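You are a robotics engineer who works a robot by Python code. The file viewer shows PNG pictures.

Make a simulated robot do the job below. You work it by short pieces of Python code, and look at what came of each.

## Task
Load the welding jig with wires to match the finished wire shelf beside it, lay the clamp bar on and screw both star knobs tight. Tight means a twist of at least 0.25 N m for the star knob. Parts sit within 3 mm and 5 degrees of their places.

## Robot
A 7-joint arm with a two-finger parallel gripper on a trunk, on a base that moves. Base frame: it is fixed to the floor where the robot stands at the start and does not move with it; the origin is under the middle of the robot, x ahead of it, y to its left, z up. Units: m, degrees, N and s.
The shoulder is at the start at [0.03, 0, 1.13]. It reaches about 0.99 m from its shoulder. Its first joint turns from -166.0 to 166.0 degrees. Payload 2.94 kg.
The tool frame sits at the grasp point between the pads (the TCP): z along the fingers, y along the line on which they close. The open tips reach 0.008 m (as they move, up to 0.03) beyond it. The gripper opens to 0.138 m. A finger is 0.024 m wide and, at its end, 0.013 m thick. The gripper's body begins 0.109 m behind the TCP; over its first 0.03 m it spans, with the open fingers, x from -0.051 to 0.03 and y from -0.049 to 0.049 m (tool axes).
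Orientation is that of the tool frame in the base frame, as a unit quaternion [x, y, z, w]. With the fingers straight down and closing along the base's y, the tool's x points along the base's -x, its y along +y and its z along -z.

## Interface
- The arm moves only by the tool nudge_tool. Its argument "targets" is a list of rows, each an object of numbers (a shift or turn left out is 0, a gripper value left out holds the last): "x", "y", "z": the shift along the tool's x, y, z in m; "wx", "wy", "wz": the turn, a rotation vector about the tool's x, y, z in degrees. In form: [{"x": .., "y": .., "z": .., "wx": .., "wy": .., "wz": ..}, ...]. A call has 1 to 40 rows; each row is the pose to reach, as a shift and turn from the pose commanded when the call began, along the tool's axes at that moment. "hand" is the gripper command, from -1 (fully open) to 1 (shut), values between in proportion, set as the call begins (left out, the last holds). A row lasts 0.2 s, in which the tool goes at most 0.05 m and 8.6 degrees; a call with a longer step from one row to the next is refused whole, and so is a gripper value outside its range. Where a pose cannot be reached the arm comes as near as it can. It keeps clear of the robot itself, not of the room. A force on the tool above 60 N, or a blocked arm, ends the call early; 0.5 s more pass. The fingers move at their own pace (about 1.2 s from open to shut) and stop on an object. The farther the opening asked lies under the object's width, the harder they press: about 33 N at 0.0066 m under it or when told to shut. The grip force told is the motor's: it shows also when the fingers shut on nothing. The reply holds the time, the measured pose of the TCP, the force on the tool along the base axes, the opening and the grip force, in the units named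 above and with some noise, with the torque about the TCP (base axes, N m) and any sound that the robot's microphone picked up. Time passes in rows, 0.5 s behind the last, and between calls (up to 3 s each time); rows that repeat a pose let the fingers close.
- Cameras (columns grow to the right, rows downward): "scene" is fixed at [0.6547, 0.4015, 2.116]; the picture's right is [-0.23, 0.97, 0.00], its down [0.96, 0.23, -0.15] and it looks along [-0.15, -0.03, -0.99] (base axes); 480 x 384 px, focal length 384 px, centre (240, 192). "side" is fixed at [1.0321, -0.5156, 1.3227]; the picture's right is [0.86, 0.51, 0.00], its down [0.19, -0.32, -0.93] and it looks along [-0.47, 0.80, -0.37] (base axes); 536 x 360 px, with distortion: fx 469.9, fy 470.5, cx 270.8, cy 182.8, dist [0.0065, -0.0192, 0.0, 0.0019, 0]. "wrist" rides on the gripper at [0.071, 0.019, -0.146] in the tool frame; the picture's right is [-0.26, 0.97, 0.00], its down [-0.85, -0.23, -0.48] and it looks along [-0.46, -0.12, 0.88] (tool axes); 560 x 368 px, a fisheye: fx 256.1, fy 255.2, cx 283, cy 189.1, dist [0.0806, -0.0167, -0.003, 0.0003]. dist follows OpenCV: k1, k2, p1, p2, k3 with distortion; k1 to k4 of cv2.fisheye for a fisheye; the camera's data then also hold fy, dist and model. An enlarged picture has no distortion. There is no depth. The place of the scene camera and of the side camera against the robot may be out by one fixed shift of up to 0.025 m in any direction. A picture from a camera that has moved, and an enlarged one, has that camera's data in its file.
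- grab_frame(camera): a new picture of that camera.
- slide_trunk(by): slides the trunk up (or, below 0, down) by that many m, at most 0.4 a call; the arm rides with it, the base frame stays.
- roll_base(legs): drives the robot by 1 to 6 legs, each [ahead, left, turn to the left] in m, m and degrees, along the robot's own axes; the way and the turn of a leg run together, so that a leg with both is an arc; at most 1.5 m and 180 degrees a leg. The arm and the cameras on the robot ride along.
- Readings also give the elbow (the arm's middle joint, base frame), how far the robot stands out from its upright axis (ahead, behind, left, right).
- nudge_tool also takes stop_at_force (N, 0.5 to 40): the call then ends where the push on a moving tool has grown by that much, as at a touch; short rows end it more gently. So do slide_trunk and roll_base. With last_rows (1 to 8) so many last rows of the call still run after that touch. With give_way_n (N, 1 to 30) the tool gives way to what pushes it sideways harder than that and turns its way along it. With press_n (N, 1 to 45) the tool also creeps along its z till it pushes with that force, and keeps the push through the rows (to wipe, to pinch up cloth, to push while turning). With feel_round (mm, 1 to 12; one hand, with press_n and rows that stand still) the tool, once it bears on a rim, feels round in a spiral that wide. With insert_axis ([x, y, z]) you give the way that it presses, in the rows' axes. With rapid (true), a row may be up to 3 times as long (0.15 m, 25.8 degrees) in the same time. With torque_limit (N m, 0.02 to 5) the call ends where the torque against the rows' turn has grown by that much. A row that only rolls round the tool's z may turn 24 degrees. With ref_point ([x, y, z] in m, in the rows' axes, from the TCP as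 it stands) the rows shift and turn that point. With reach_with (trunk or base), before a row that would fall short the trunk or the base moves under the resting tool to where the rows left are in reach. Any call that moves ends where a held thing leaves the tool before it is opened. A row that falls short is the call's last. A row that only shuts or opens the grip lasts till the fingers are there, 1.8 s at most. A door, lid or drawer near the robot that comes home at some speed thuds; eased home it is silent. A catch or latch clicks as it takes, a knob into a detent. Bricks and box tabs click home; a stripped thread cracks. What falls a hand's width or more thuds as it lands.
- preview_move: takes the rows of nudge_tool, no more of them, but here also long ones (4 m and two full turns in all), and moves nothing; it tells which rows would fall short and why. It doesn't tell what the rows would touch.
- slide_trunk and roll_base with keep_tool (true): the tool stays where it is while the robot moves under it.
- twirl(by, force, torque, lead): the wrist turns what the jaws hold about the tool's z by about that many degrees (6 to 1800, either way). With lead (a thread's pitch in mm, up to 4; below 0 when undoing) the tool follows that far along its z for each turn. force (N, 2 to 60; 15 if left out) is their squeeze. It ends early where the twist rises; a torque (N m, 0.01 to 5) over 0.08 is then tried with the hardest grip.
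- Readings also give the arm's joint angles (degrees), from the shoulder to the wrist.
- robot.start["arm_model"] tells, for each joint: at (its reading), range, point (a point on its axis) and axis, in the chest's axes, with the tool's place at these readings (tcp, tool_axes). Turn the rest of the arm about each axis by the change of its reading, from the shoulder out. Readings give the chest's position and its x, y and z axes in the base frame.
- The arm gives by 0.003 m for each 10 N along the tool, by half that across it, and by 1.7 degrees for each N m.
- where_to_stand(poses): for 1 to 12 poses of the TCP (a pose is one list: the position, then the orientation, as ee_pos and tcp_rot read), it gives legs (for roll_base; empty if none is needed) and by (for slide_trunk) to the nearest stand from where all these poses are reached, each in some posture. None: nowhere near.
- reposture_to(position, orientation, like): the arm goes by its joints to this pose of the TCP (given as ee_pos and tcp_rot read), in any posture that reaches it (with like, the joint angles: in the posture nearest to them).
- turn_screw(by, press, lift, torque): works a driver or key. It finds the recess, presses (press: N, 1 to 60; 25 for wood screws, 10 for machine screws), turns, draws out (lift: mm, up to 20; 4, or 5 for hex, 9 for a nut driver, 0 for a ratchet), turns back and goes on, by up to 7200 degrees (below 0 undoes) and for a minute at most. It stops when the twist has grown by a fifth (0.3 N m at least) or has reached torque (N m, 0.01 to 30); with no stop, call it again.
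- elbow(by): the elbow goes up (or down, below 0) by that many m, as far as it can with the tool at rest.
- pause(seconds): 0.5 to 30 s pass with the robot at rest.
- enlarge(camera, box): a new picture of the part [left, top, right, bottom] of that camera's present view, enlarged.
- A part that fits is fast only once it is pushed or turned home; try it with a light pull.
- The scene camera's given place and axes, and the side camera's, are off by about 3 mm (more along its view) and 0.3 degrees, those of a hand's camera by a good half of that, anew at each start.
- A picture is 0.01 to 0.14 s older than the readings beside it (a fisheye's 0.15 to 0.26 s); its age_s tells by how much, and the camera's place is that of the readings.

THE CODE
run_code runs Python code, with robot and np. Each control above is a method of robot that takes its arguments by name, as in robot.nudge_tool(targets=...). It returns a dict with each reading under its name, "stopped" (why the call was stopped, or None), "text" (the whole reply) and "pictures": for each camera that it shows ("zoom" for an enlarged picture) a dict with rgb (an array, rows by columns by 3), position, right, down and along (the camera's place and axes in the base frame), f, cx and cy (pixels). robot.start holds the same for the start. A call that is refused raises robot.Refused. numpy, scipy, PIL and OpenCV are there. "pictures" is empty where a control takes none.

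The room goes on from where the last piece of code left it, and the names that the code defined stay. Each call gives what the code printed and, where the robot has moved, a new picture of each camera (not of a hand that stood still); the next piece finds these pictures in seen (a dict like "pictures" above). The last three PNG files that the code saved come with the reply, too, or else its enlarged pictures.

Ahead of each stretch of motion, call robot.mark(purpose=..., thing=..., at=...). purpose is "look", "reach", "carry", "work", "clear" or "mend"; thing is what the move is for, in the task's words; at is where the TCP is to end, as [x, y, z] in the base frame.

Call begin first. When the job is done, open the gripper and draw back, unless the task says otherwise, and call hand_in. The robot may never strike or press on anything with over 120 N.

Request:
begin()

```text
The code runs in /workdir/runs/start0.
clock: 0.0
ee_pos: [0.4661, -0.0695, 1.1288]
tcp_rot: [0.0, 1.0, -0.001, 0.0]
force: [-0.4, 0.1, -0.1]
ft_torque: [0.0, 0.03, 0.0]
gripper_width: 0.138
grip_force: 0.1
joint angles: [-7.1, 11.0, -18.6, 97.8, 3.7, 71.8, -12.4]
elbow: [0.1304, 0.0024, 1.4783]
trunk travel left (down, up): [-0.35, 0.104]
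robot x, y, heading: [-0.0022, 0.0002, 0.1]
stands out: [0.518, 0.283, 0.283, 0.283]
chest position: [0.0008, -0.0011, 1.13]
chest axes: [[1.0, 0.0, 0.0], [0.0, 1.0, 0.0], [0.0, 0.0, 1.0]]
at 0 s; pictures: scene, wrist, side
```

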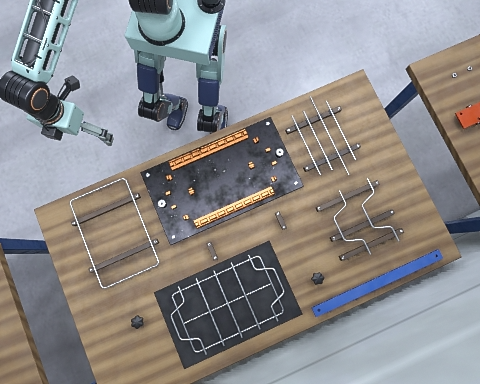

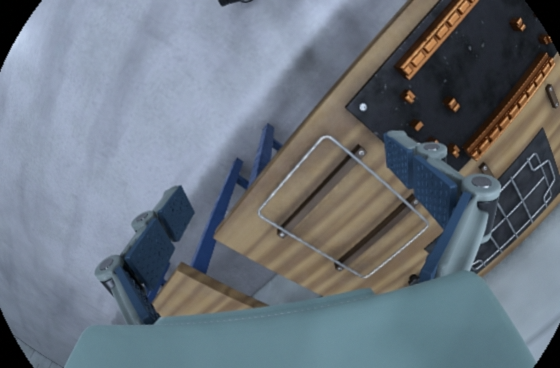

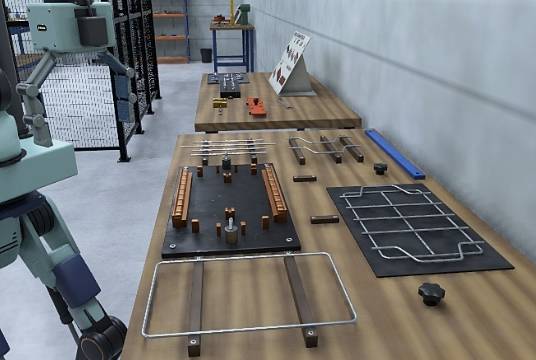

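```python
import json
print(robot.start.keys())
for k,v in robot.start.items():
    if k!='pictures': print(k, v)
for c,p in robot.start['pictures'].items():
    print(c,{k:v for k,v in p.items() if k!='rgb'})
from PIL import Image
def Z(cam,box,name):
    r=robot.enlarge(camera=cam,box=box)
    p=r['pictures']['zoom']
    Image.fromarray(p['rgb']).save(name+'.png')
    print(name,p['rgb'].shape,{k:v for k,v in p.items() if k!='rgb'})
    return p
z1=Z('scene',[130,100,320,260],'z1')
z2=Z('scene',[140,230,320,374],'z2')
z3=Z('scene',[270,80,450,320],'z3')
```

```text
dict_keys(['stopped', 'text', 'clock', 'ee_pos', 'tcp_rot', 'force', 'ft_torque', 'gripper_width', 'grip_force', 'joint angles', 'elbow', 'trunk travel left (down, up)', 'robot x, y, heading', 'stands out', 'chest position', 'chest axes', 'pictures', 'arm_model'])
stopped None
text clock: 0.0
ee_pos: [0.4661, -0.0695, 1.1288]
tcp_rot: [0.0, 1.0, -0.001, 0.0]
force: [-0.4, 0.1, -0.1]
ft_torque: [0.0, 0.03, 0.0]
gripper_width: 0.138
grip_force: 0.1
joint angles: [-7.1, 11.0, -18.6, 97.8, 3.7, 71.8, -12.4]
elbow: [0.1304, 0.0024, 1.4783]
trunk travel left (down, up): [-0.35, 0.104]
robot x, y, heading: [-0.0022, 0.0002, 0.1]
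stands out: [0.518, 0.283, 0.283, 0.283]
chest position: [0.0008, -0.0011, 1.13]
chest axes: [[1.0, 0.0, 0.0], [0.0, 1.0, 0.0], [0.0, 0.0, 1.0]]
clock 0.0
ee_pos [0.4661, -0.0695, 1.1288]
tcp_rot [0.0, 1.0, -0.001, 0.0]
force [-0.4, 0.1, -0.1]
ft_torque [0.0, 0.03, 0.0]
gripper_width 0.138
grip_force 0.1
joint angles [-7.1, 11.0, -18.6, 97.8, 3.7, 71.8, -12.4]
elbow [0.1304, 0.0024, 1.4783]
trunk travel left (down, up) [-0.35, 0.104]
robot x, y, heading [-0.0022, 0.0002, 0.1]
stands out [0.518, 0.283, 0.283, 0.283]
chest position [0.0008, -0.0011, 1.13]
chest axes [[1.0, 0.0, 0.0], [0.0, 1.0, 0.0], [0.0, 0.0, 1.0]]
arm_model {'at': [-7.08, 10.97, -18.62, 97.83, 3.67, 71.79, -12.38], 'range': [[-164.0, 164.0], [-84.0, 118.0], [-147.0, 147.0], [2.0, 147.0], [-164.0, 164.0], [-115.0, 115.0], [-172.0, 172.0]], 'point': [[0.03, 0.0, -0.14], [0.03, 0.0, 0.0], [0.0504, 0.0025, 0.106], [0.1309, 0.0015, 0.3472], [0.2457, -0.0214, 0.3447], [0.4666, -0.0698, 0.2703], [0.4666, -0.0698, 0.2003]], 'axis': [[0.0, 0.0, -1.0], [-0.1233, 0.9924, 0.0], [0.1889, 0.0235, 0.9817], [0.1942, 0.9791, -0.0608], [0.9279, -0.2034, -0.3124], [0.2142, 0.9768, 0.0001], [0.0001, 0.0, -1.0]], 'slides': [False, False, False, False, False, False, False], 'tcp': [0.4666, -0.0698, -0.0017], 'tool_axes': [[-1.0, -0.0002, -0.0001], [-0.0002, 1.0, 0.0], [0.0001, 0.0, -1.0]]}
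scene {'position': array([0.6547, 0.4015, 2.116 ]), 'right': array([-0.23  ,  0.9732,  0.    ]), 'down': array([ 0.962 ,  0.2274, -0.1509]), 'along': array([-0.1469, -0.0347, -0.9885]), 'f': 384.5, 'cx': 240.0, 'cy': 192.0, 'age_s': 0.119}
wrist {'position': array([ 0.395 , -0.0507,  1.2745]), 'right': array([ 0.2609,  0.9653, -0.0011]), 'down': array([ 0.8494, -0.229 ,  0.4755]), 'along': array([ 0.4587, -0.1251, -0.8798]), 'f': 256.1, 'cx': 283.0, 'cy': 189.1, 'fy': 255.2, 'dist': array([ 0.0806, -0.0167, -0.003 ,  0.0003]), 'model': 'fisheye', 'age_s': 0.222}
side {'position': array([ 1.0321, -0.5156,  1.3227]), 'right': array([0.8591, 0.5118, 0.    ]), 'down': array([ 0.1913, -0.3211, -0.9275]), 'along': array([-0.4747,  0.7969, -0.3737]), 'f': 469.9, 'cx': 270.8, 'cy': 182.8, 'fy': 470.5, 'dist': array([ 0.0065, -0.0192,  0.    ,  0.0019,  0.    ]), 'model': 'radial', 'age_s': 0.082}
z1 (384, 480, 3) {'position': array([0.6547, 0.4015, 2.116 ]), 'right': array([-0.23  ,  0.9732,  0.    ]), 'down': array([ 0.962 ,  0.2274, -0.1509]), 'along': array([-0.1469, -0.0347, -0.9885]), 'f': 922.8, 'cx': 276.0, 'cy': 220.8, 'age_s': 0.119}
z2 (384, 480, 3) {'position': array([0.6547, 0.4015, 2.116 ]), 'right': array([-0.23  ,  0.9732,  0.    ]), 'down': array([ 0.962 ,  0.2274, -0.1509]), 'along': array([-0.1469, -0.0347, -0.9885]), 'f': 1025.3, 'cx': 266.7, 'cy': -101.3, 'age_s': 0.119}
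z3 (384, 480, 3) {'position': array([0.6547, 0.4015, 2.116 ]), 'right': array([-0.23  ,  0.9732,  0.    ]), 'down': array([ 0.962 ,  0.2274, -0.1509]), 'along': array([-0.1469, -0.0347, -0.9885]), 'f': 615.2, 'cx': 96.0, 'cy': 179.2, 'age_s': 0.119}
at 0 s; pictures: z1.png, z2.png, z3.png
```

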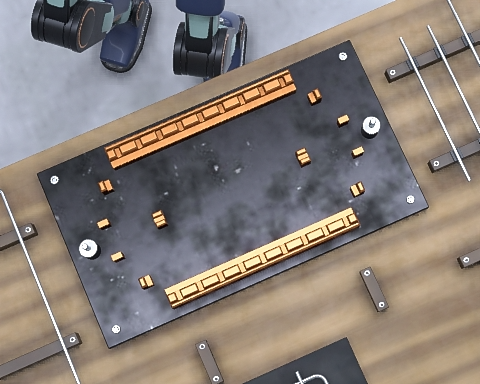

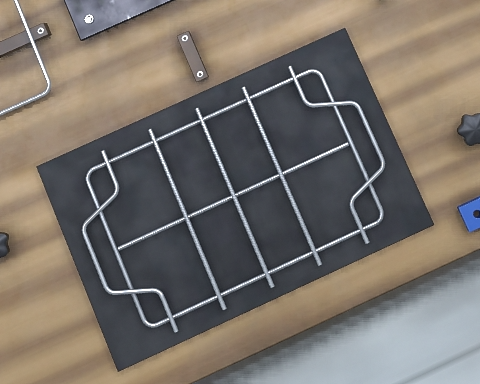

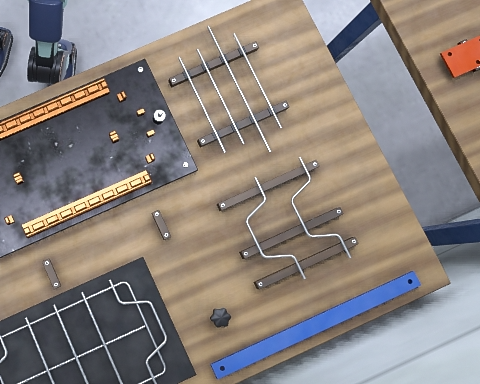

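```python
s1=Z('side',[320,170,520,290],'z1')
s2=Z('side',[150,150,320,270],'z2')
s3=Z('side',[175,115,435,200],'z3')
```

```text
z1 (357, 536, 3) {'position': array([ 1.0321, -0.5156,  1.3227]), 'right': array([0.8591, 0.5118, 0.    ]), 'down': array([ 0.1913, -0.3211, -0.9275]), 'along': array([-0.4747,  0.7969, -0.3737]), 'f': 1264.0, 'cx': -132.3, 'cy': 51.8, 'age_s': 0.082}
z2 (357, 536, 3) {'position': array([ 1.0321, -0.5156,  1.3227]), 'right': array([0.8591, 0.5118, 0.    ]), 'down': array([ 0.1913, -0.3211, -0.9275]), 'along': array([-0.4747,  0.7969, -0.3737]), 'f': 1400.2, 'cx': 374.9, 'cy': 97.5, 'age_s': 0.082}
z3 (357, 536, 3) {'position': array([ 1.0321, -0.5156,  1.3227]), 'right': array([0.8591, 0.5118, 0.    ]), 'down': array([ 0.1913, -0.3211, -0.9275]), 'along': array([-0.4747,  0.7969, -0.3737]), 'f': 969.9, 'cx': 197.8, 'cy': 230.7, 'age_s': 0.082}
at 0 s; pictures: z1.png, z2.png, z3.png
```

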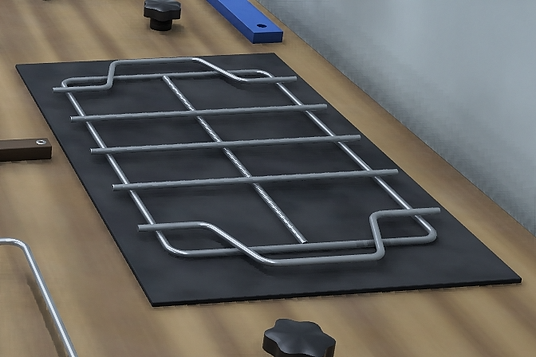

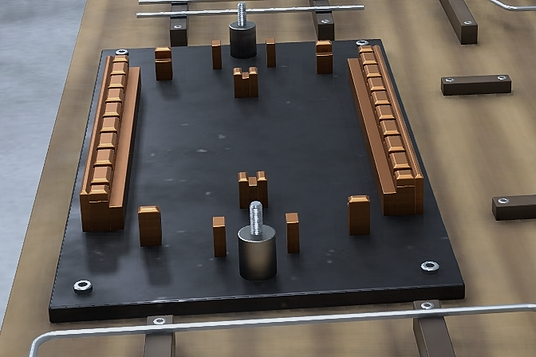

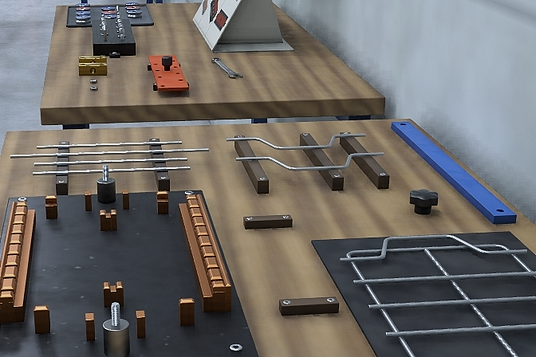

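```python
a=Z('side',[160,195,250,255],'z1')
b=Z('side',[215,190,305,250],'z2')
c=Z('side',[178,148,278,208],'z3')
```

```text
z1 (357, 536, 3) {'position': array([ 1.0321, -0.5156,  1.3227]), 'right': array([0.8591, 0.5118, 0.    ]), 'down': array([ 0.1913, -0.3211, -0.9275]), 'along': array([-0.4747,  0.7969, -0.3737]), 'f': 2794.6, 'cx': 659.8, 'cy': -72.3, 'age_s': 0.082}
z2 (357, 536, 3) {'position': array([ 1.0321, -0.5156,  1.3227]), 'right': array([0.8591, 0.5118, 0.    ]), 'down': array([ 0.1913, -0.3211, -0.9275]), 'along': array([-0.4747,  0.7969, -0.3737]), 'f': 2798.4, 'cx': 332.3, 'cy': -42.8, 'age_s': 0.082}
z3 (357, 536, 3) {'position': array([ 1.0321, -0.5156,  1.3227]), 'right': array([0.8591, 0.5118, 0.    ]), 'down': array([ 0.1913, -0.3211, -0.9275]), 'along': array([-0.4747,  0.7969, -0.3737]), 'f': 2516.6, 'cx': 497.5, 'cy': 204.2, 'age_s': 0.082}
at 0 s; pictures: z1.png, z2.png, z3.png
```

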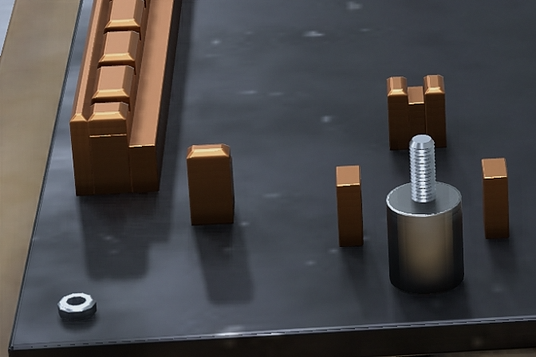

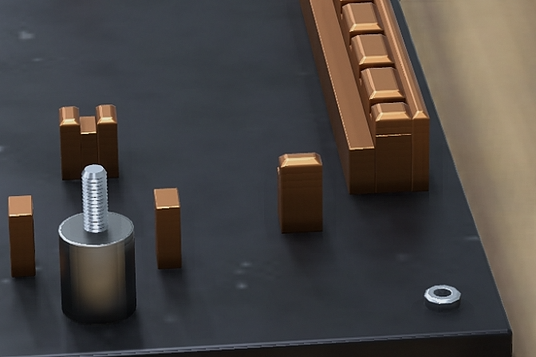

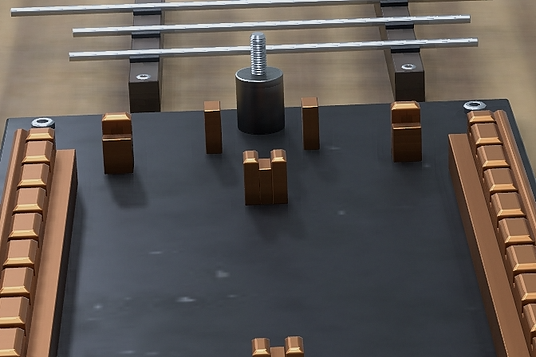

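```python
a2=Z('scene',[140,155,220,235],'z1')
b2=Z('scene',[225,115,305,205],'z2')
c2=Z('scene',[180,175,280,239],'z3')
```

```text
z1 (384, 480, 3) {'position': array([0.6547, 0.4015, 2.116 ]), 'right': array([-0.23  ,  0.9732,  0.    ]), 'down': array([ 0.962 ,  0.2274, -0.1509]), 'along': array([-0.1469, -0.0347, -0.9885]), 'f': 1845.5, 'cx': 528.0, 'cy': 177.6, 'age_s': 0.119}
z2 (384, 480, 3) {'position': array([0.6547, 0.4015, 2.116 ]), 'right': array([-0.23  ,  0.9732,  0.    ]), 'down': array([ 0.962 ,  0.2274, -0.1509]), 'along': array([-0.1469, -0.0347, -0.9885]), 'f': 1640.5, 'cx': 133.3, 'cy': 328.5, 'age_s': 0.119}
z3 (384, 480, 3) {'position': array([0.6547, 0.4015, 2.116 ]), 'right': array([-0.23  ,  0.9732,  0.    ]), 'down': array([ 0.962 ,  0.2274, -0.1509]), 'along': array([-0.1469, -0.0347, -0.9885]), 'f': 1845.5, 'cx': 288.0, 'cy': 120.0, 'age_s': 0.119}
at 0 s; pictures: z1.png, z2.png, z3.png
```

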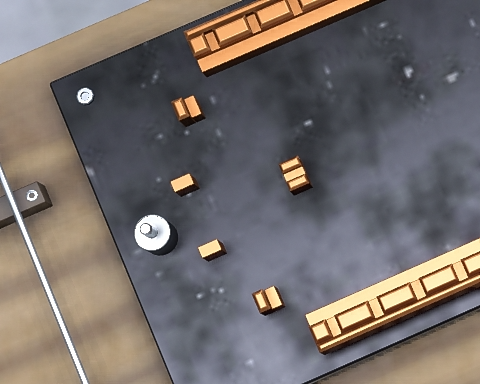

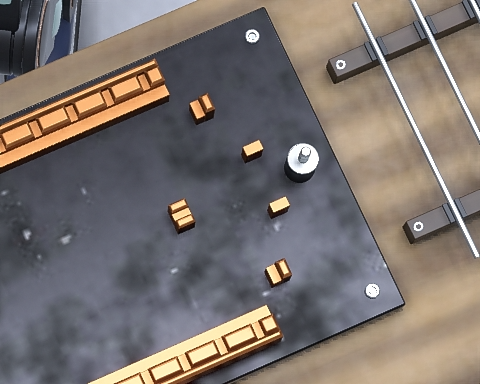

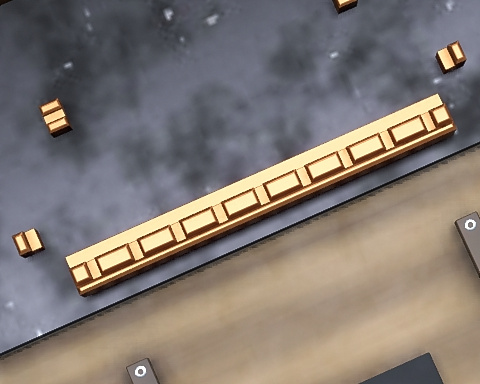

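```python
d1=Z('side',[360,225,450,285],'z1')
d2=Z('side',[415,220,505,280],'z2')
d3=Z('side',[335,172,435,232],'z3')
```

```text
z1 (357, 536, 3) {'position': array([ 1.0321, -0.5156,  1.3227]), 'right': array([0.8591, 0.5118, 0.    ]), 'down': array([ 0.1913, -0.3211, -0.9275]), 'along': array([-0.4747,  0.7969, -0.3737]), 'f': 2802.4, 'cx': -530.4, 'cy': -251.0, 'age_s': 0.082}
z2 (357, 536, 3) {'position': array([ 1.0321, -0.5156,  1.3227]), 'right': array([0.8591, 0.5118, 0.    ]), 'down': array([ 0.1913, -0.3211, -0.9275]), 'along': array([-0.4747,  0.7969, -0.3737]), 'f': 2806.2, 'cx': -858.7, 'cy': -221.3, 'age_s': 0.082}
z3 (357, 536, 3) {'position': array([ 1.0321, -0.5156,  1.3227]), 'right': array([0.8591, 0.5118, 0.    ]), 'down': array([ 0.1913, -0.3211, -0.9275]), 'along': array([-0.4747,  0.7969, -0.3737]), 'f': 2526.9, 'cx': -344.9, 'cy': 75.4, 'age_s': 0.082}
at 0 s; pictures: z1.png, z2.png, z3.png
```

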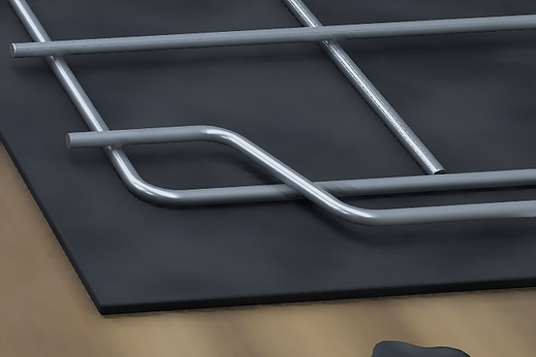

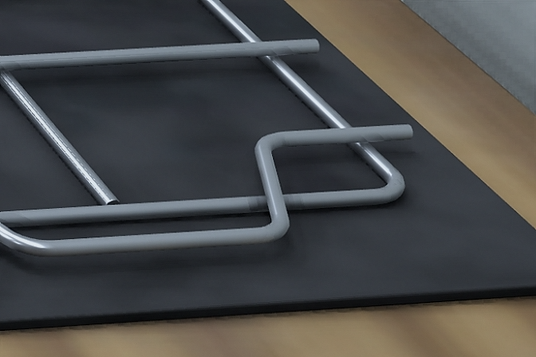

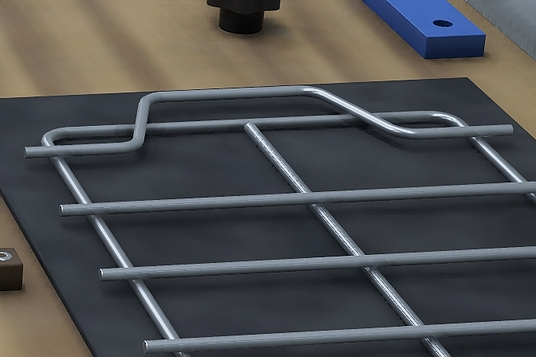

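```python
e1=Z('side',[280,122,370,182],'z1')
e2=Z('side',[350,122,440,182],'z2')
e3=Z('side',[390,265,480,325],'z3')
```

```text
z1 (357, 536, 3) {'position': array([ 1.0321, -0.5156,  1.3227]), 'right': array([0.8591, 0.5118, 0.    ]), 'down': array([ 0.1913, -0.3211, -0.9275]), 'along': array([-0.4747,  0.7969, -0.3737]), 'f': 2802.4, 'cx': -54.8, 'cy': 362.2, 'age_s': 0.082}
z2 (357, 536, 3) {'position': array([ 1.0321, -0.5156,  1.3227]), 'right': array([0.8591, 0.5118, 0.    ]), 'down': array([ 0.1913, -0.3211, -0.9275]), 'along': array([-0.4747,  0.7969, -0.3737]), 'f': 2806.2, 'cx': -472.1, 'cy': 362.2, 'age_s': 0.082}
z3 (357, 536, 3) {'position': array([ 1.0321, -0.5156,  1.3227]), 'right': array([0.8591, 0.5118, 0.    ]), 'down': array([ 0.1913, -0.3211, -0.9275]), 'along': array([-0.4747,  0.7969, -0.3737]), 'f': 2802.4, 'cx': -708.4, 'cy': -488.5, 'age_s': 0.082}
at 0 s; pictures: z1.png, z2.png, z3.png
```

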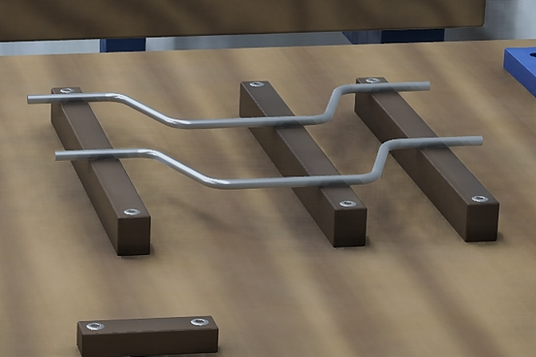

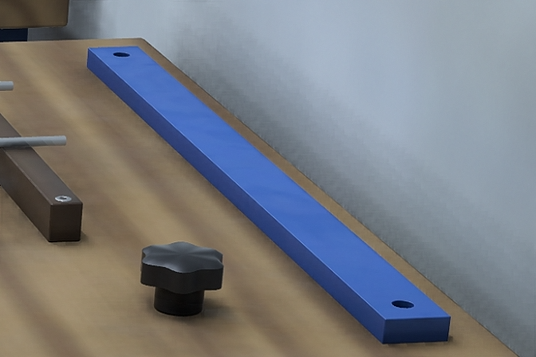

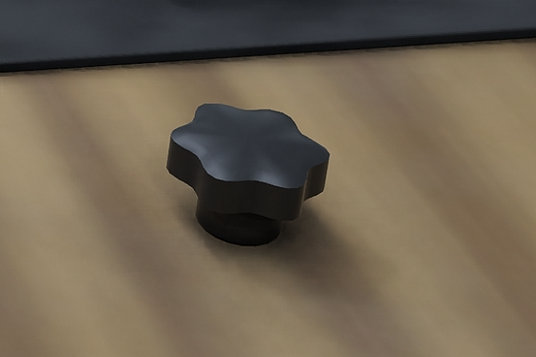

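```python
import cv2
np.set_printoptions(precision=4,suppress=True,linewidth=160)
def ray(p,uv):
    u,v=uv
    f=p['f']; fy=p.get('fy',f)
    x=(u-p['cx'])/f; y=(v-p['cy'])/fy
    m=p.get('model')
    if m=='fisheye':
        K=np.array([[f,0,p['cx']],[0,fy,p['cy']],[0,0,1.]])
        q=cv2.fisheye.undistortPoints(np.array([[[u,v]]],float),K,np.array(p['dist'],float))[0,0]; x,y=q
    elif m=='radial':
        K=np.array([[f,0,p['cx']],[0,fy,p['cy']],[0,0,1.]])
        q=cv2.undistortPoints(np.array([[[u,v]]],float),K,np.array(p['dist'],float))[0,0]; x,y=q
    d=np.array(p['along'])+x*np.array(p['right'])+y*np.array(p['down'])
    return np.array(p['position'],float),d/np.linalg.norm(d)
def proj(p,X):
    X=np.atleast_2d(X)-np.array(p['position'])
    c=np.stack([X@np.array(p['right']),X@np.array(p['down']),X@np.array(p['along'])],-1)
    f=p['f']; fy=p.get('fy',f); m=p.get('model')
    x=c[...,0]/c[...,2]; y=c[...,1]/c[...,2]
    if m=='fisheye':
        r=np.hypot(c[...,0],c[...,1])+1e-12; th=np.arctan2(r,c[...,2]); k=p['dist']
        td=th*(1+k[0]*th**2+k[1]*th**4+k[2]*th**6+k[3]*th**8)
        x=c[...,0]/r*td; y=c[...,1]/r*td
    elif m=='radial':
        k1,k2,p1,p2,k3=p['dist']; r2=x*x+y*y; s=1+k1*r2+k2*r2**2+k3*r2**3
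        x,y=x*s+2*p1*x*y+p2*(r2+2*x*x), y*s+p1*(r2+2*y*y)+2*p2*x*y
    return np.stack([x*f+p['cx'],y*fy+p['cy']],-1)
def tri(*obs):
    A=np.zeros((3,3)); b=np.zeros(3); R=[]
    for p,uv in obs:
        o,d=ray(p,uv); M=np.eye(3)-np.outer(d,d); A+=M; b+=M@o; R.append((o,M))
    X=np.linalg.solve(A,b)
    return X,[round(1000*np.linalg.norm(M@(X-o)),1) for o,M in R]
def onz(p,uv,z):
    o,d=ray(p,uv); return o+d*(z-o[2])/d[2]
print('stud near',tri((a2,(146,228)),(a,(422,139))))
print('post near top',tri((a2,(152,233)),(a,(424,199))))
print('stud far',tri((b2,(306,152)),(c,(258,35))))
print('post far top',tri((b2,(303,159)),(c,(259,73))))
print('scr',tri((a2,(85,96)),(a,(76,302))))
print('scr',tri((b2,(252,37)),(c,(42,121))))
print('scr',tri((b2,(372,290)),(c,(474,104))))
print('scr',tri((z1,(116,328.5)),(b,(442,294))))
print('rest',tri((a2,(183,182)),(a,(348,175))))
print('rest',tri((a2,(211,248)),(a,(494,168))))
print('rest',tri((b2,(253,148)),(c,(212,105))))
print('rest',tri((b2,(279,205)),(c,(310,102))))
print('mat',tri((z2,(37,167)),(d1,(103,309))))
print('mat',tri((z2,(118,371)),(s1,(521,279))))
print('mat',tri((z2,(345,29)),(s1,(16,65))))
print('mat',tri((z2,(433,225)),(s1,(275,54))))
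print('bar hole',tri((z3,(222,368)),(e2,(402,304))))
print('bar hole',tri((z3,(410,281.5)),(e2,(121,54))))
```

```text
stud near (array([0.5656, 0.126 , 0.9324]), [np.float64(2.4), np.float64(2.4)])
post near top (array([0.5661, 0.1257, 0.9115]), [np.float64(2.6), np.float64(2.6)])
stud far (array([0.3181, 0.4532, 0.9309]), [np.float64(2.1), np.float64(2.1)])
post far top (array([0.3182, 0.453 , 0.9109]), [np.float64(2.2), np.float64(2.2)])
scr (array([0.4846, 0.0514, 0.8867]), [np.float64(2.5), np.float64(2.5)])
scr (array([0.2249, 0.3942, 0.8861]), [np.float64(2.3), np.float64(2.3)])
scr (array([0.3994, 0.5273, 0.8865]), [np.float64(2.2), np.float64(2.2)])
scr (array([0.659 , 0.1843, 0.8868]), [np.float64(2.4), np.float64(2.4)])
rest (array([0.5283, 0.1357, 0.9058]), [np.float64(2.4), np.float64(2.4)])
rest (array([0.5663, 0.1649, 0.9055]), [np.float64(2.7), np.float64(2.7)])
rest (array([0.3172, 0.4145, 0.9055]), [np.float64(2.1), np.float64(2.1)])
rest (array([0.3557, 0.4433, 0.9053]), [np.float64(2.2), np.float64(2.2)])
mat (array([0.8405, 0.167 , 0.8739]), [np.float64(3.3), np.float64(3.3)])
mat (array([1.0381, 0.3177, 0.8751]), [np.float64(3.1), np.float64(3.1)])
mat (array([0.5997, 0.4847, 0.8739]), [np.float64(3.2), np.float64(3.2)])
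mat (array([0.7983, 0.635 , 0.8741]), [np.float64(2.6), np.float64(2.6)])
bar hole (array([0.7727, 0.6799, 0.8833]), [np.float64(2.6), np.float64(2.6)])
bar hole (array([0.5254, 1.0089, 0.8824]), [np.float64(2.5), np.float64(2.5)])
at 0 s; pictures: none, as the robot has not moved
```

```python
from PIL import ImageDraw
S0=robot.start['pictures']
def mosaic(cam,x0,y0,x1,y1):
    tiles=[]
    W,H=(80,64) if cam=='scene' else (90,60)
    for y in range(y0,y1,H-6):
        for x in range(x0,x1,W-6):
            mw,mh=(480,384) if cam=='scene' else (536,360)
            xx=min(x,mw-W); yy=min(y,mh-H)
            tiles.append(robot.enlarge(camera=cam,box=[xx,yy,xx+W,yy+H])['pictures']['zoom'])
    return tiles
T_scene=mosaic('scene',55,85,450,372)
print(len(T_scene))
ang=np.radians(37.1); O=np.array([0.442,0.2895,0])
def axes(ang):
    return np.array([[np.cos(ang),-np.sin(ang),0],[np.sin(ang),np.cos(ang),0],[0,0,1]])
RT=axes(ang)
def W(p): return O+np.array(p,float)@RT.T
def Tb(P): return (np.array(P,float)-O)@RT
def ortho(tiles,xr,yr,z,res=0.001,name=None,grid=0.05,Wf=None):
    # picture: up = +X(ahead), left = +Y
    Wf=Wf or W
    if isinstance(tiles,dict): tiles=[tiles]
    xs=np.arange(xr[1],xr[0],-res); ys=np.arange(yr[1],yr[0],-res)
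    XX,YY=np.meshgrid(xs,ys,indexing='ij')
    P=Wf(np.stack([XX,YY,np.full_like(XX,z)],-1).reshape(-1,3))
    out=np.zeros(XX.shape+(3,),np.uint8); best=np.full(XX.shape,0.0)
    for t in tiles:
        uv=proj(t,P).reshape(XX.shape+(2,)).astype(np.float32)
        h,w=t['rgb'].shape[:2]
        m=np.minimum(np.minimum(uv[...,0],w-1-uv[...,0]),np.minimum(uv[...,1],h-1-uv[...,1]))
        sel=m>best
        if not sel.any(): continue
        im=cv2.remap(t['rgb'],uv[...,0]+PO,uv[...,1]+PO,cv2.INTER_CUBIC)
        out[sel]=im[sel]; best[sel]=m[sel]
    if name:
        I=Image.fromarray(out); d=ImageDraw.Draw(I)
        if grid:
            for x in np.arange(np.ceil(xr[0]/grid)*grid,xr[1],grid):
                r=(xr[1]-x)/res; d.line([(0,r),(8,r)],fill=(255,255,0)); d.text((10,r-5),'%.0f'%(x*1000),fill=(255,255,0))
            for y in np.arange(np.ceil(yr[0]/grid)*grid,yr[1],grid):
                cc=(yr[1]-y)/res; d.line([(cc,0),(cc,8)],fill=(255,255,0)); d.text((cc-8,10),'%.0f'%(y*1000),fill=(255,255,0))
        I.save(name+'.png')
    return out
PO=0.0
_=ortho(T_scene,(-0.2,0.6),(-0.65,0.65),0.89,0.001,'o1')
```

```text
30
at 0 s; pictures: o1.png
```

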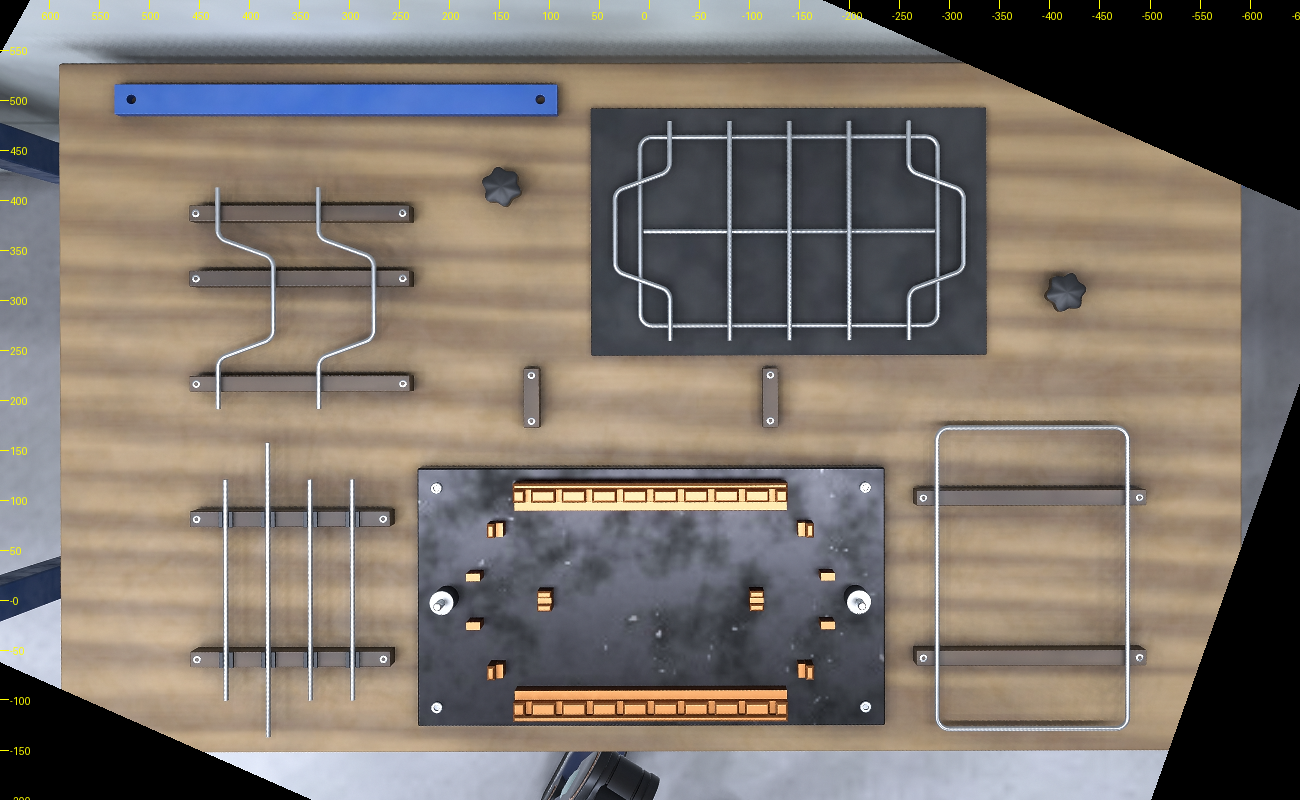

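```python
from scipy.spatial.transform import Rotation as Rot
def Rdown(yaw_deg,tiltY=0,tiltX=0):
    # tool straight down; yaw 0 = closing along bench Y, tool x toward -X (camera toward the robot)
    R0=np.array([[-1,0,0],[0,1,0],[0,0,-1.]])
    return RT@Rot.from_euler('y',-tiltY,degrees=True).as_matrix()@Rot.from_euler('x',tiltX,degrees=True).as_matrix()@Rot.from_euler('z',yaw_deg,degrees=True).as_matrix()@R0
def pose(p,R): return list(map(float,W(p)))+list(map(float,Rot.from_matrix(R).as_quat()))
print('robot in bench frame',Tb([0,0,0]))
for nm,ps in [('bar',[pose([0.501,0.313,0.88],Rdown(90))]),('bar-90',[pose([0.501,0.313,0.88],Rdown(-90))]),('bar t15',[pose([0.501,0.313,0.88],Rdown(90,15))]),('bar t30',[pose([0.501,0.313,0.88],Rdown(90,30))]),('bar t45',[pose([0.501,0.313,0.88],Rdown(90,45))]),
              ('knob1',[pose([0.414,0.148,0.89],Rdown(0))]),('knob2',[pose([0.309,-0.415,0.89],Rdown(0))]),('handle',[pose([0.3,0.377,0.89],Rdown(0))]),('frame',[pose([0.02,-0.29,0.89],Rdown(0))])]:
    r=robot.where_to_stand(poses=ps); print(nm,r['text'])
g1=Z('side',[0,100,200,360],'z1'); g2=Z('scene',[100,0,260,150],'z2')
```

```text
robot in bench frame [-0.5272  0.0357  0.    ]
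bar legs: None
by: None
bar-90 legs: None
by: None
bar t15 legs: [[0.3, 0.375, 0.0], [0.0, 0.0, 90.0]]
by: -0.3
bar t30 legs: [[0.3, 0.3, 0.0], [0.0, 0.0, 60.0]]
by: -0.3
bar t45 legs: [[0.075, 0.3, 0.0], [0.0, 0.0, 30.0]]
by: 0.0
knob1 legs: [[0.3, 0.3, 0.0], [0.0, 0.0, 60.0]]
by: -0.3
knob2 legs: [[0.375, -0.15, 0.0], [0.0, 0.0, 15.0]]
by: 0.0
handle legs: [[0.075, 0.3, 0.0], [0.0, 0.0, 30.0]]
by: 0.0
frame legs: [[0.075, 0.0, 0.0]]
by: 0.0
z1 (357, 536, 3) {'position': array([ 1.0321, -0.5156,  1.3227]), 'right': array([0.8591, 0.5118, 0.    ]), 'down': array([ 0.1913, -0.3211, -0.9275]), 'along': array([-0.4747,  0.7969, -0.3737]), 'f': 644.6, 'cx': 379.2, 'cy': 113.6, 'age_s': 0.082}
z2 (384, 480, 3) {'position': array([0.6547, 0.4015, 2.116 ]), 'right': array([-0.23  ,  0.9732,  0.    ]), 'down': array([ 0.962 ,  0.2274, -0.1509]), 'along': array([-0.1469, -0.0347, -0.9885]), 'f': 984.3, 'cx': 393.6, 'cy': 491.5, 'age_s': 0.119}
at 0 s; pictures: scene, wrist, side, z1.png, z2.png
```

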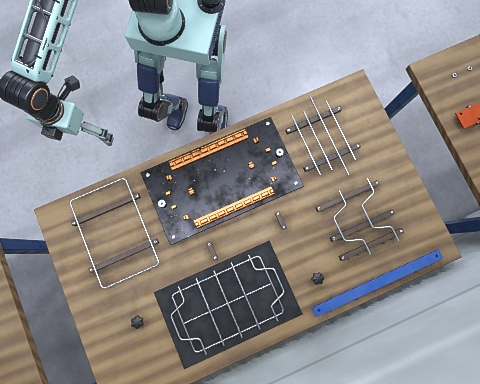

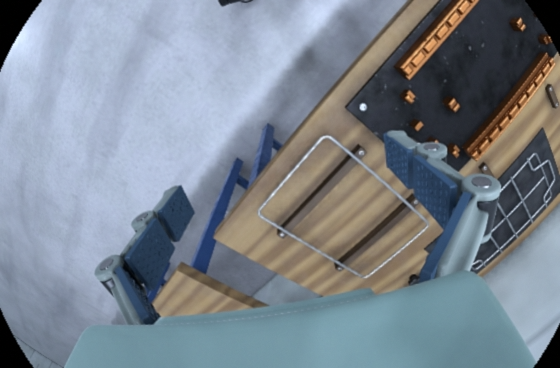

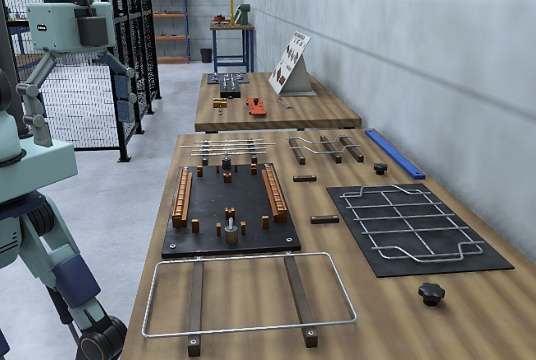

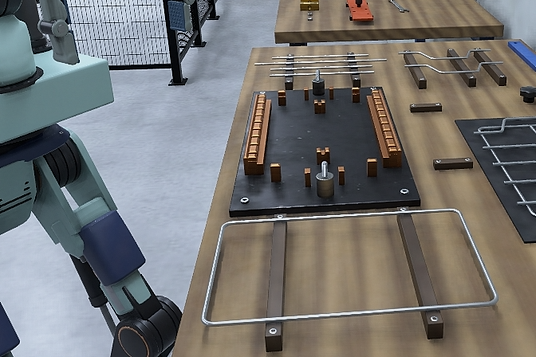

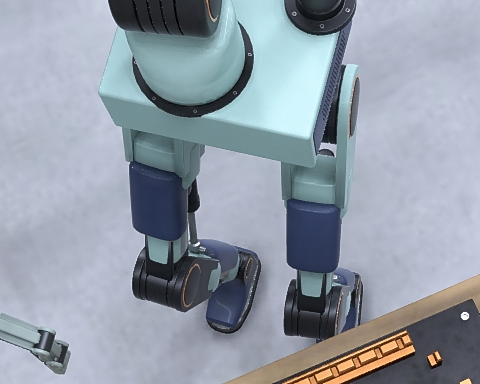

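```python
print('hip top front-left',tri((g2,(316,129)),(g1,(108,60))))
print('hip bottom front-left',tri((g2,(311,164)),(g1,(113,101))))
print('knee L',tri((g2,(311,310)),(g1,(150,325))))
print('thigh pad L',tri((g2,(313,232)),(g1,(122,245))))
st=robot.start
def cur(r): return np.array(r['ee_pos']),Rot.from_quat(r['tcp_rot']).as_matrix()
def row(p0,R0,p,R):
    d=R0.T@(np.array(p)-p0); w=Rot.from_matrix(R0.T@R).as_rotvec(degrees=True)
    return dict(x=float(d[0]),y=float(d[1]),z=float(d[2]),wx=float(w[0]),wy=float(w[1]),wz=float(w[2]))
p0,R0=cur(st)
rows=[row(p0,R0,[x,0,0.88],R0) for x in [0.55,0.6,0.65,0.68,0.70,0.72,0.74,0.76,0.78]]
r=robot.preview_move(targets=rows); print(r['text'])
h1=Z('scene',[20,190,180,384],'z1'); h2=Z('scene',[350,30,480,260],'z2')
```

```text
hip top front-left (array([0.0731, 0.1672, 0.99  ]), [np.float64(1.7), np.float64(1.7)])
hip bottom front-left (array([0.084 , 0.157 , 0.9186]), [np.float64(0.7), np.float64(0.7)])
knee L (array([0.1293, 0.1283, 0.4673]), [np.float64(2.3), np.float64(2.3)])
thigh pad L (array([0.0625, 0.1331, 0.6283]), [np.float64(7.4), np.float64(7.4)])
would fall short: row 8, 9 (row 8: the arm is stretched; short by 0.018 m and 0.0 degrees; no clear posture reaches the last pose from here; it does with the base 0.1 m ahead and 0.0 to the left; it does with the tool turned by [21.0, -21.0, 0.0] degrees about the base axes; with reach_with the robot looks for a place from which the rows are in reach)
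z1 (384, 480, 3) {'position': array([0.6547, 0.4015, 2.116 ]), 'right': array([-0.23  ,  0.9732,  0.    ]), 'down': array([ 0.962 ,  0.2274, -0.1509]), 'along': array([-0.1469, -0.0347, -0.9885]), 'f': 761.0, 'cx': 475.1, 'cy': 4.0, 'age_s': 0.119}
z2 (384, 480, 3) {'position': array([0.6547, 0.4015, 2.116 ]), 'right': array([-0.23  ,  0.9732,  0.    ]), 'down': array([ 0.962 ,  0.2274, -0.1509]), 'along': array([-0.1469, -0.0347, -0.9885]), 'f': 641.9, 'cx': 79.3, 'cy': 270.5, 'age_s': 0.119}
at 0 s; pictures: scene, wrist, side, z1.png, z2.png
```

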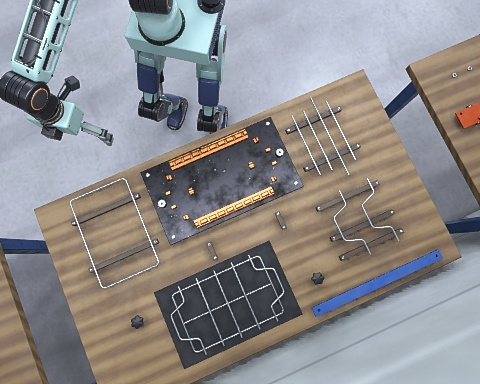

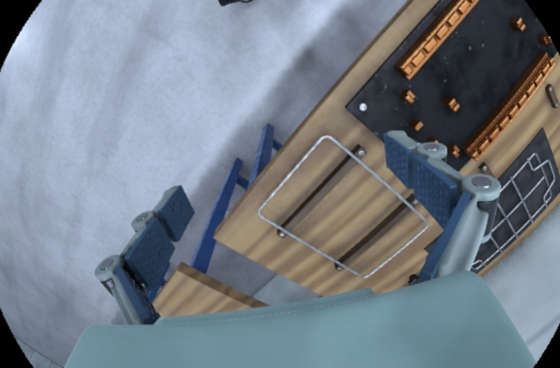

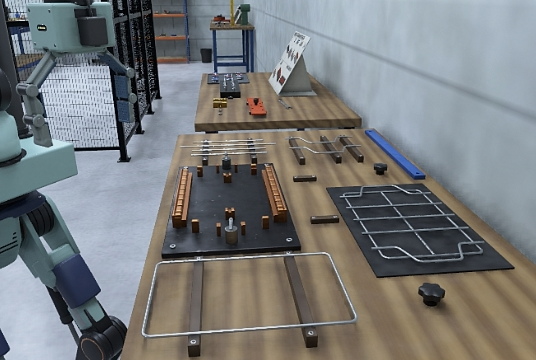

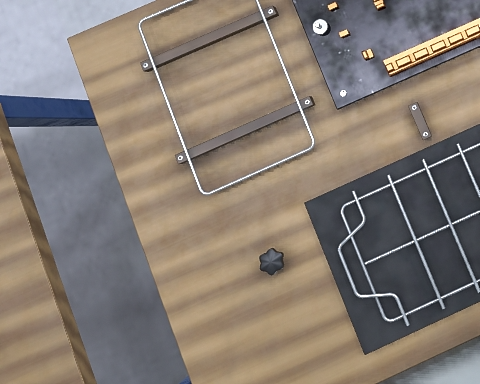

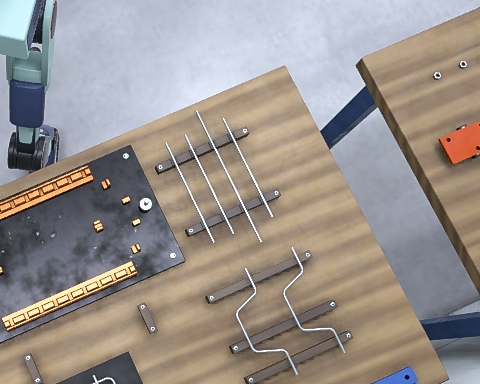

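```python
import time
t=time.time(); res=[]
for X in [0.28,0.32,0.35,0.38,0.41]:
    for Y in [-0.3,-0.1,0.05,0.2,0.31]:
        r=robot.where_to_stand(poses=[pose([X,Y,0.89],Rdown(0))])
        legs=r.get('legs'); by=r.get('by')
        if legs is None: print(X,Y,None); continue
        dx=sum(l[0] for l in legs); dy=sum(l[1] for l in legs); h=sum(l[2] for l in legs)
        s=Tb([dx,dy,0]); print(X,Y,'stand',s[:2],'head',h-37.1,'by',by,'dist %.3f'%np.hypot(X-s[0],Y-s[1]))
    if time.time()-t>60: break
print(time.time()-t)
```

```text
0.28 -0.3 stand [-0.2879 -0.1452] head -7.100000000000001 by 0.0 dist 0.589
0.28 -0.1 stand [-0.3025 -0.0402] head -7.100000000000001 by 0.0 dist 0.586
0.28 0.05 stand [-0.317   0.0649] head -22.1 by 0.0 dist 0.597
0.28 0.2 stand [-0.317   0.0649] head -22.1 by 0.0 dist 0.612
0.28 0.31 stand [-0.2864  0.2298] head -7.100000000000001 by 0.0 dist 0.572
0.32 -0.3 stand [-0.2879 -0.1452] head -7.100000000000001 by 0.0 dist 0.627
0.32 -0.1 stand [-0.2879 -0.1452] head -7.100000000000001 by 0.0 dist 0.610
0.32 0.05 stand [-0.317   0.0649] head -22.1 by 0.0 dist 0.637
0.32 0.2 stand [-0.2864  0.2298] head -7.100000000000001 by 0.0 dist 0.607
0.32 0.31 stand [-0.2864  0.2298] head -7.100000000000001 by 0.0 dist 0.612
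0.35 -0.3 stand [-0.2879 -0.1452] head -7.100000000000001 by 0.0 dist 0.656
0.35 -0.1 stand [-0.1376 -0.0708] head -7.100000000000001 by -0.3 dist 0.488
0.35 0.05 stand [-0.1522  0.0342] head -7.100000000000001 by -0.3 dist 0.502
0.35 0.2 stand [-0.2864  0.2298] head -7.100000000000001 by 0.0 dist 0.637
0.35 0.31 stand [-0.2864  0.2298] head -7.100000000000001 by 0.0 dist 0.641
0.38 -0.3 stand [-0.0778 -0.1161] head 22.9 by -0.3 dist 0.493
0.38 -0.1 stand [-0.1376 -0.0708] head -7.100000000000001 by -0.3 dist 0.518
0.38 0.05 stand [-0.1069  0.094 ] head 22.9 by -0.3 dist 0.489
0.38 0.2 stand [-0.1069  0.094 ] head 22.9 by -0.3 dist 0.498
0.38 0.31 stand [-0.2864  0.2298] head -7.100000000000001 by 0.0 dist 0.671
0.41 -0.3 stand [-0.0778 -0.1161] head 22.9 by -0.3 dist 0.521
0.41 -0.1 stand [-0.0778 -0.1161] head 22.9 by -0.3 dist 0.488
0.41 0.05 stand [-0.0923 -0.011 ] head 22.9 by -0.3 dist 0.506
0.41 0.2 stand [-0.1069  0.094 ] head 22.9 by -0.3 dist 0.528
0.41 0.31 stand [-0.0617  0.1538] head 52.9 by -0.3 dist 0.497
12.053044080734253
at 0 s; pictures: scene, wrist, side
```

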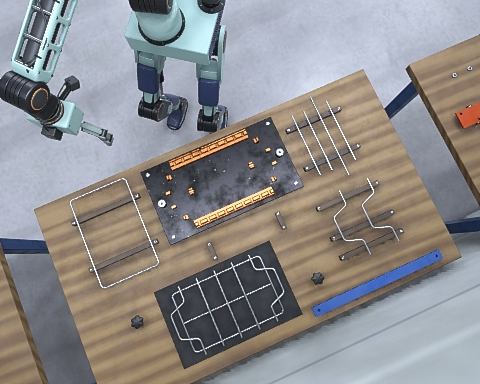

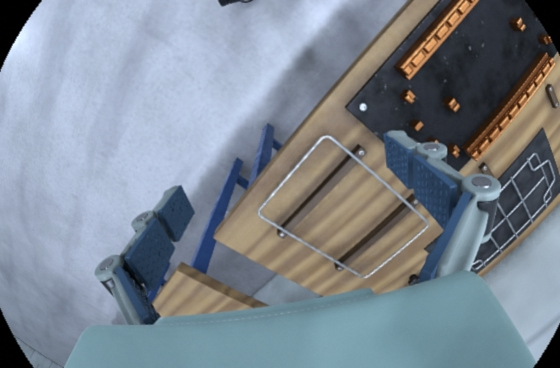

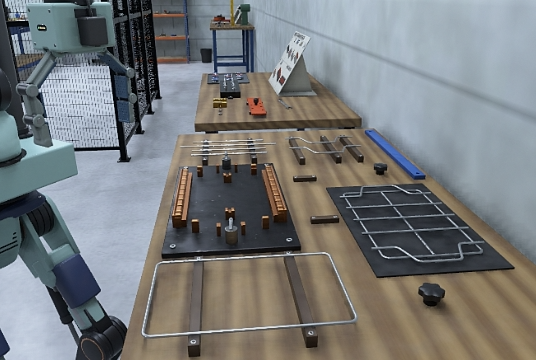

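```python
PO=-0.5
SZ={'scene':(480,384),'side':(536,360),'wrist':(560,368)}
def zoom_at(cam,P,k=6,base=None,name=None):
    base=base or (S0[cam] if cam!='wrist' else robot.grab_frame(camera='wrist')['pictures']['wrist'])
    uv=proj(base,P)[0]; w,h=SZ[cam]; bw,bh=w/k,h/k
    x=float(np.clip(uv[0]-bw/2,0,w-bw)); y=float(np.clip(uv[1]-bh/2,0,h-bh))
    p=robot.enlarge(camera=cam,box=[int(x),int(y),int(x+bw),int(y+bh)])['pictures']['zoom']
    if name: Image.fromarray(p['rgb']).save(name+'.png')
    return p
w1=Z('wrist',[330,40,470,140],'z1')
w2=Z('wrist',[250,120,440,290],'z2')
w3=Z('side',[5,40,150,160],'z3')
```

```text
z1 (560, 560, 3) {'position': array([ 0.395 , -0.0507,  1.2745]), 'right': array([ 0.2609,  0.9653, -0.0011]), 'down': array([ 0.8494, -0.229 ,  0.4755]), 'along': array([ 0.4587, -0.1251, -0.8798]), 'f': 722.1, 'cx': -135.0, 'cy': 628.4, 'age_s': 0.222}
z2 (560, 560, 3) {'position': array([ 0.395 , -0.0507,  1.2745]), 'right': array([ 0.2609,  0.9653, -0.0011]), 'down': array([ 0.8494, -0.229 ,  0.4755]), 'along': array([ 0.4587, -0.1251, -0.8798]), 'f': 659.4, 'cx': 88.8, 'cy': 229.3, 'age_s': 0.222}
z3 (357, 536, 3) {'position': array([ 1.0321, -0.5156,  1.3227]), 'right': array([0.8591, 0.5118, 0.    ]), 'down': array([ 0.1913, -0.3211, -0.9275]), 'along': array([-0.4747,  0.7969, -0.3737]), 'f': 1396.4, 'cx': 821.7, 'cy': 424.9, 'age_s': 0.082}
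at 0 s; pictures: z1.png, z2.png, z3.png
```

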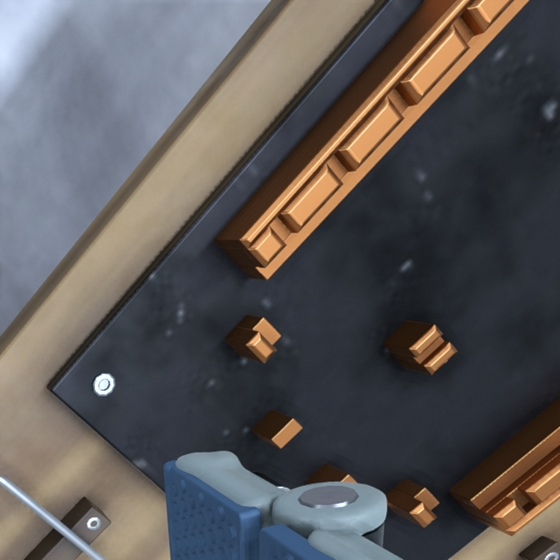

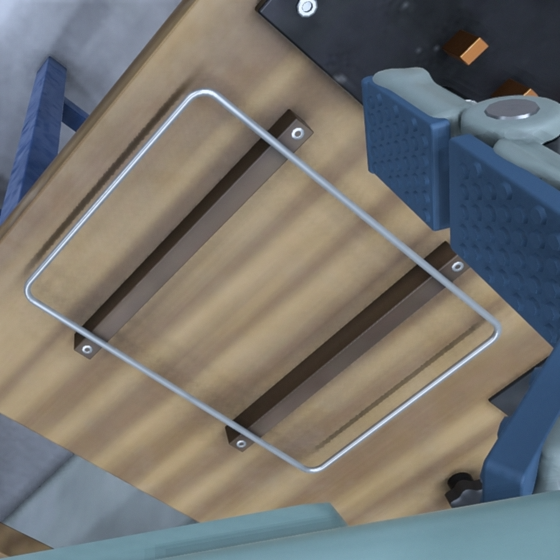

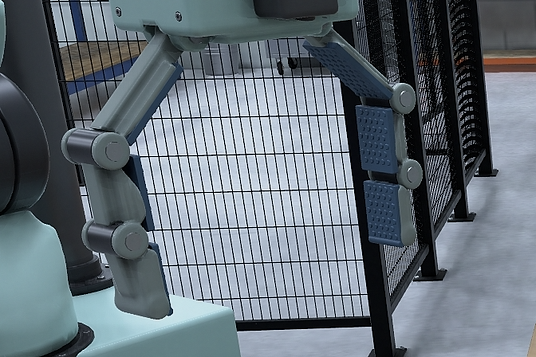

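```python
LM={}
for sx in(-1,1):
    for sy in(-1,1): LM['P%+d%+d'%(sx,sy)]=np.array([sx*0.1095,sy*0.2150,0.8865])
for i,(x,y) in enumerate([(0.104,-0.273),(0.104,-0.489),(-0.057,-0.273),(-0.057,-0.489)]): LM['F%d'%i]=np.array([x,y,0.891])
for i,(x,y) in enumerate([(0.082,0.454),(0.082,0.267),(-0.059,0.453),(-0.059,0.267)]): LM['W%d'%i]=np.array([x,y,0.891])
for i,(x,y) in enumerate([(0.387,0.455),(0.387,0.247),(0.322,0.454),(0.322,0.247),(0.217,0.454),(0.217,0.247)]): LM['H%d'%i]=np.array([x,y,0.891])
for i,(x,y) in enumerate([(0.226,0.119),(0.180,0.119),(0.226,-0.120),(0.180,-0.120)]): LM['S%d'%i]=np.array([x,y,0.889])
def patch(pic,c,half=0.012,res=0.0002):
    return ortho(pic,(c[0]-half,c[0]+half-1e-9),(c[1]-half,c[1]+half-1e-9),c[2],res)
def montage(items,name,cols=8):
    h=max(i.shape[0] for i,_ in items); w=max(i.shape[1] for i,_ in items)
    rows=(len(items)+cols-1)//cols
    I=Image.new('RGB',(cols*(w+2),rows*(h+2))); d=ImageDraw.Draw(I)
    for k,(im,t) in enumerate(items):
        x,y=(k%cols)*(w+2),(k//cols)*(h+2); I.paste(Image.fromarray(im),(x,y)); d.text((x+2,y+2),t,fill=(255,255,0))
    I.save(name+'.png')
ZL={}
for cam in ['scene','side']:
    it=[]
    for n,c_ in LM.items():
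        ZL[cam,n]=zoom_at(cam,W(c_)); it.append((patch(ZL[cam,n],c_,0.016),cam+n))
    montage(it,'m_'+cam)
it=[]
for n in ['P-1-1','P+1-1','F0','F1','F2','F3','S2','S3']:
    ZL['w0',n]=zoom_at('wrist',W(LM[n]),base=S0['wrist']); it.append((patch(ZL['w0',n],LM[n],0.04,0.0003),n))
montage(it,'m_w',4)
```

```text
at 0 s; pictures: m_scene.png, m_side.png, m_w.png
```

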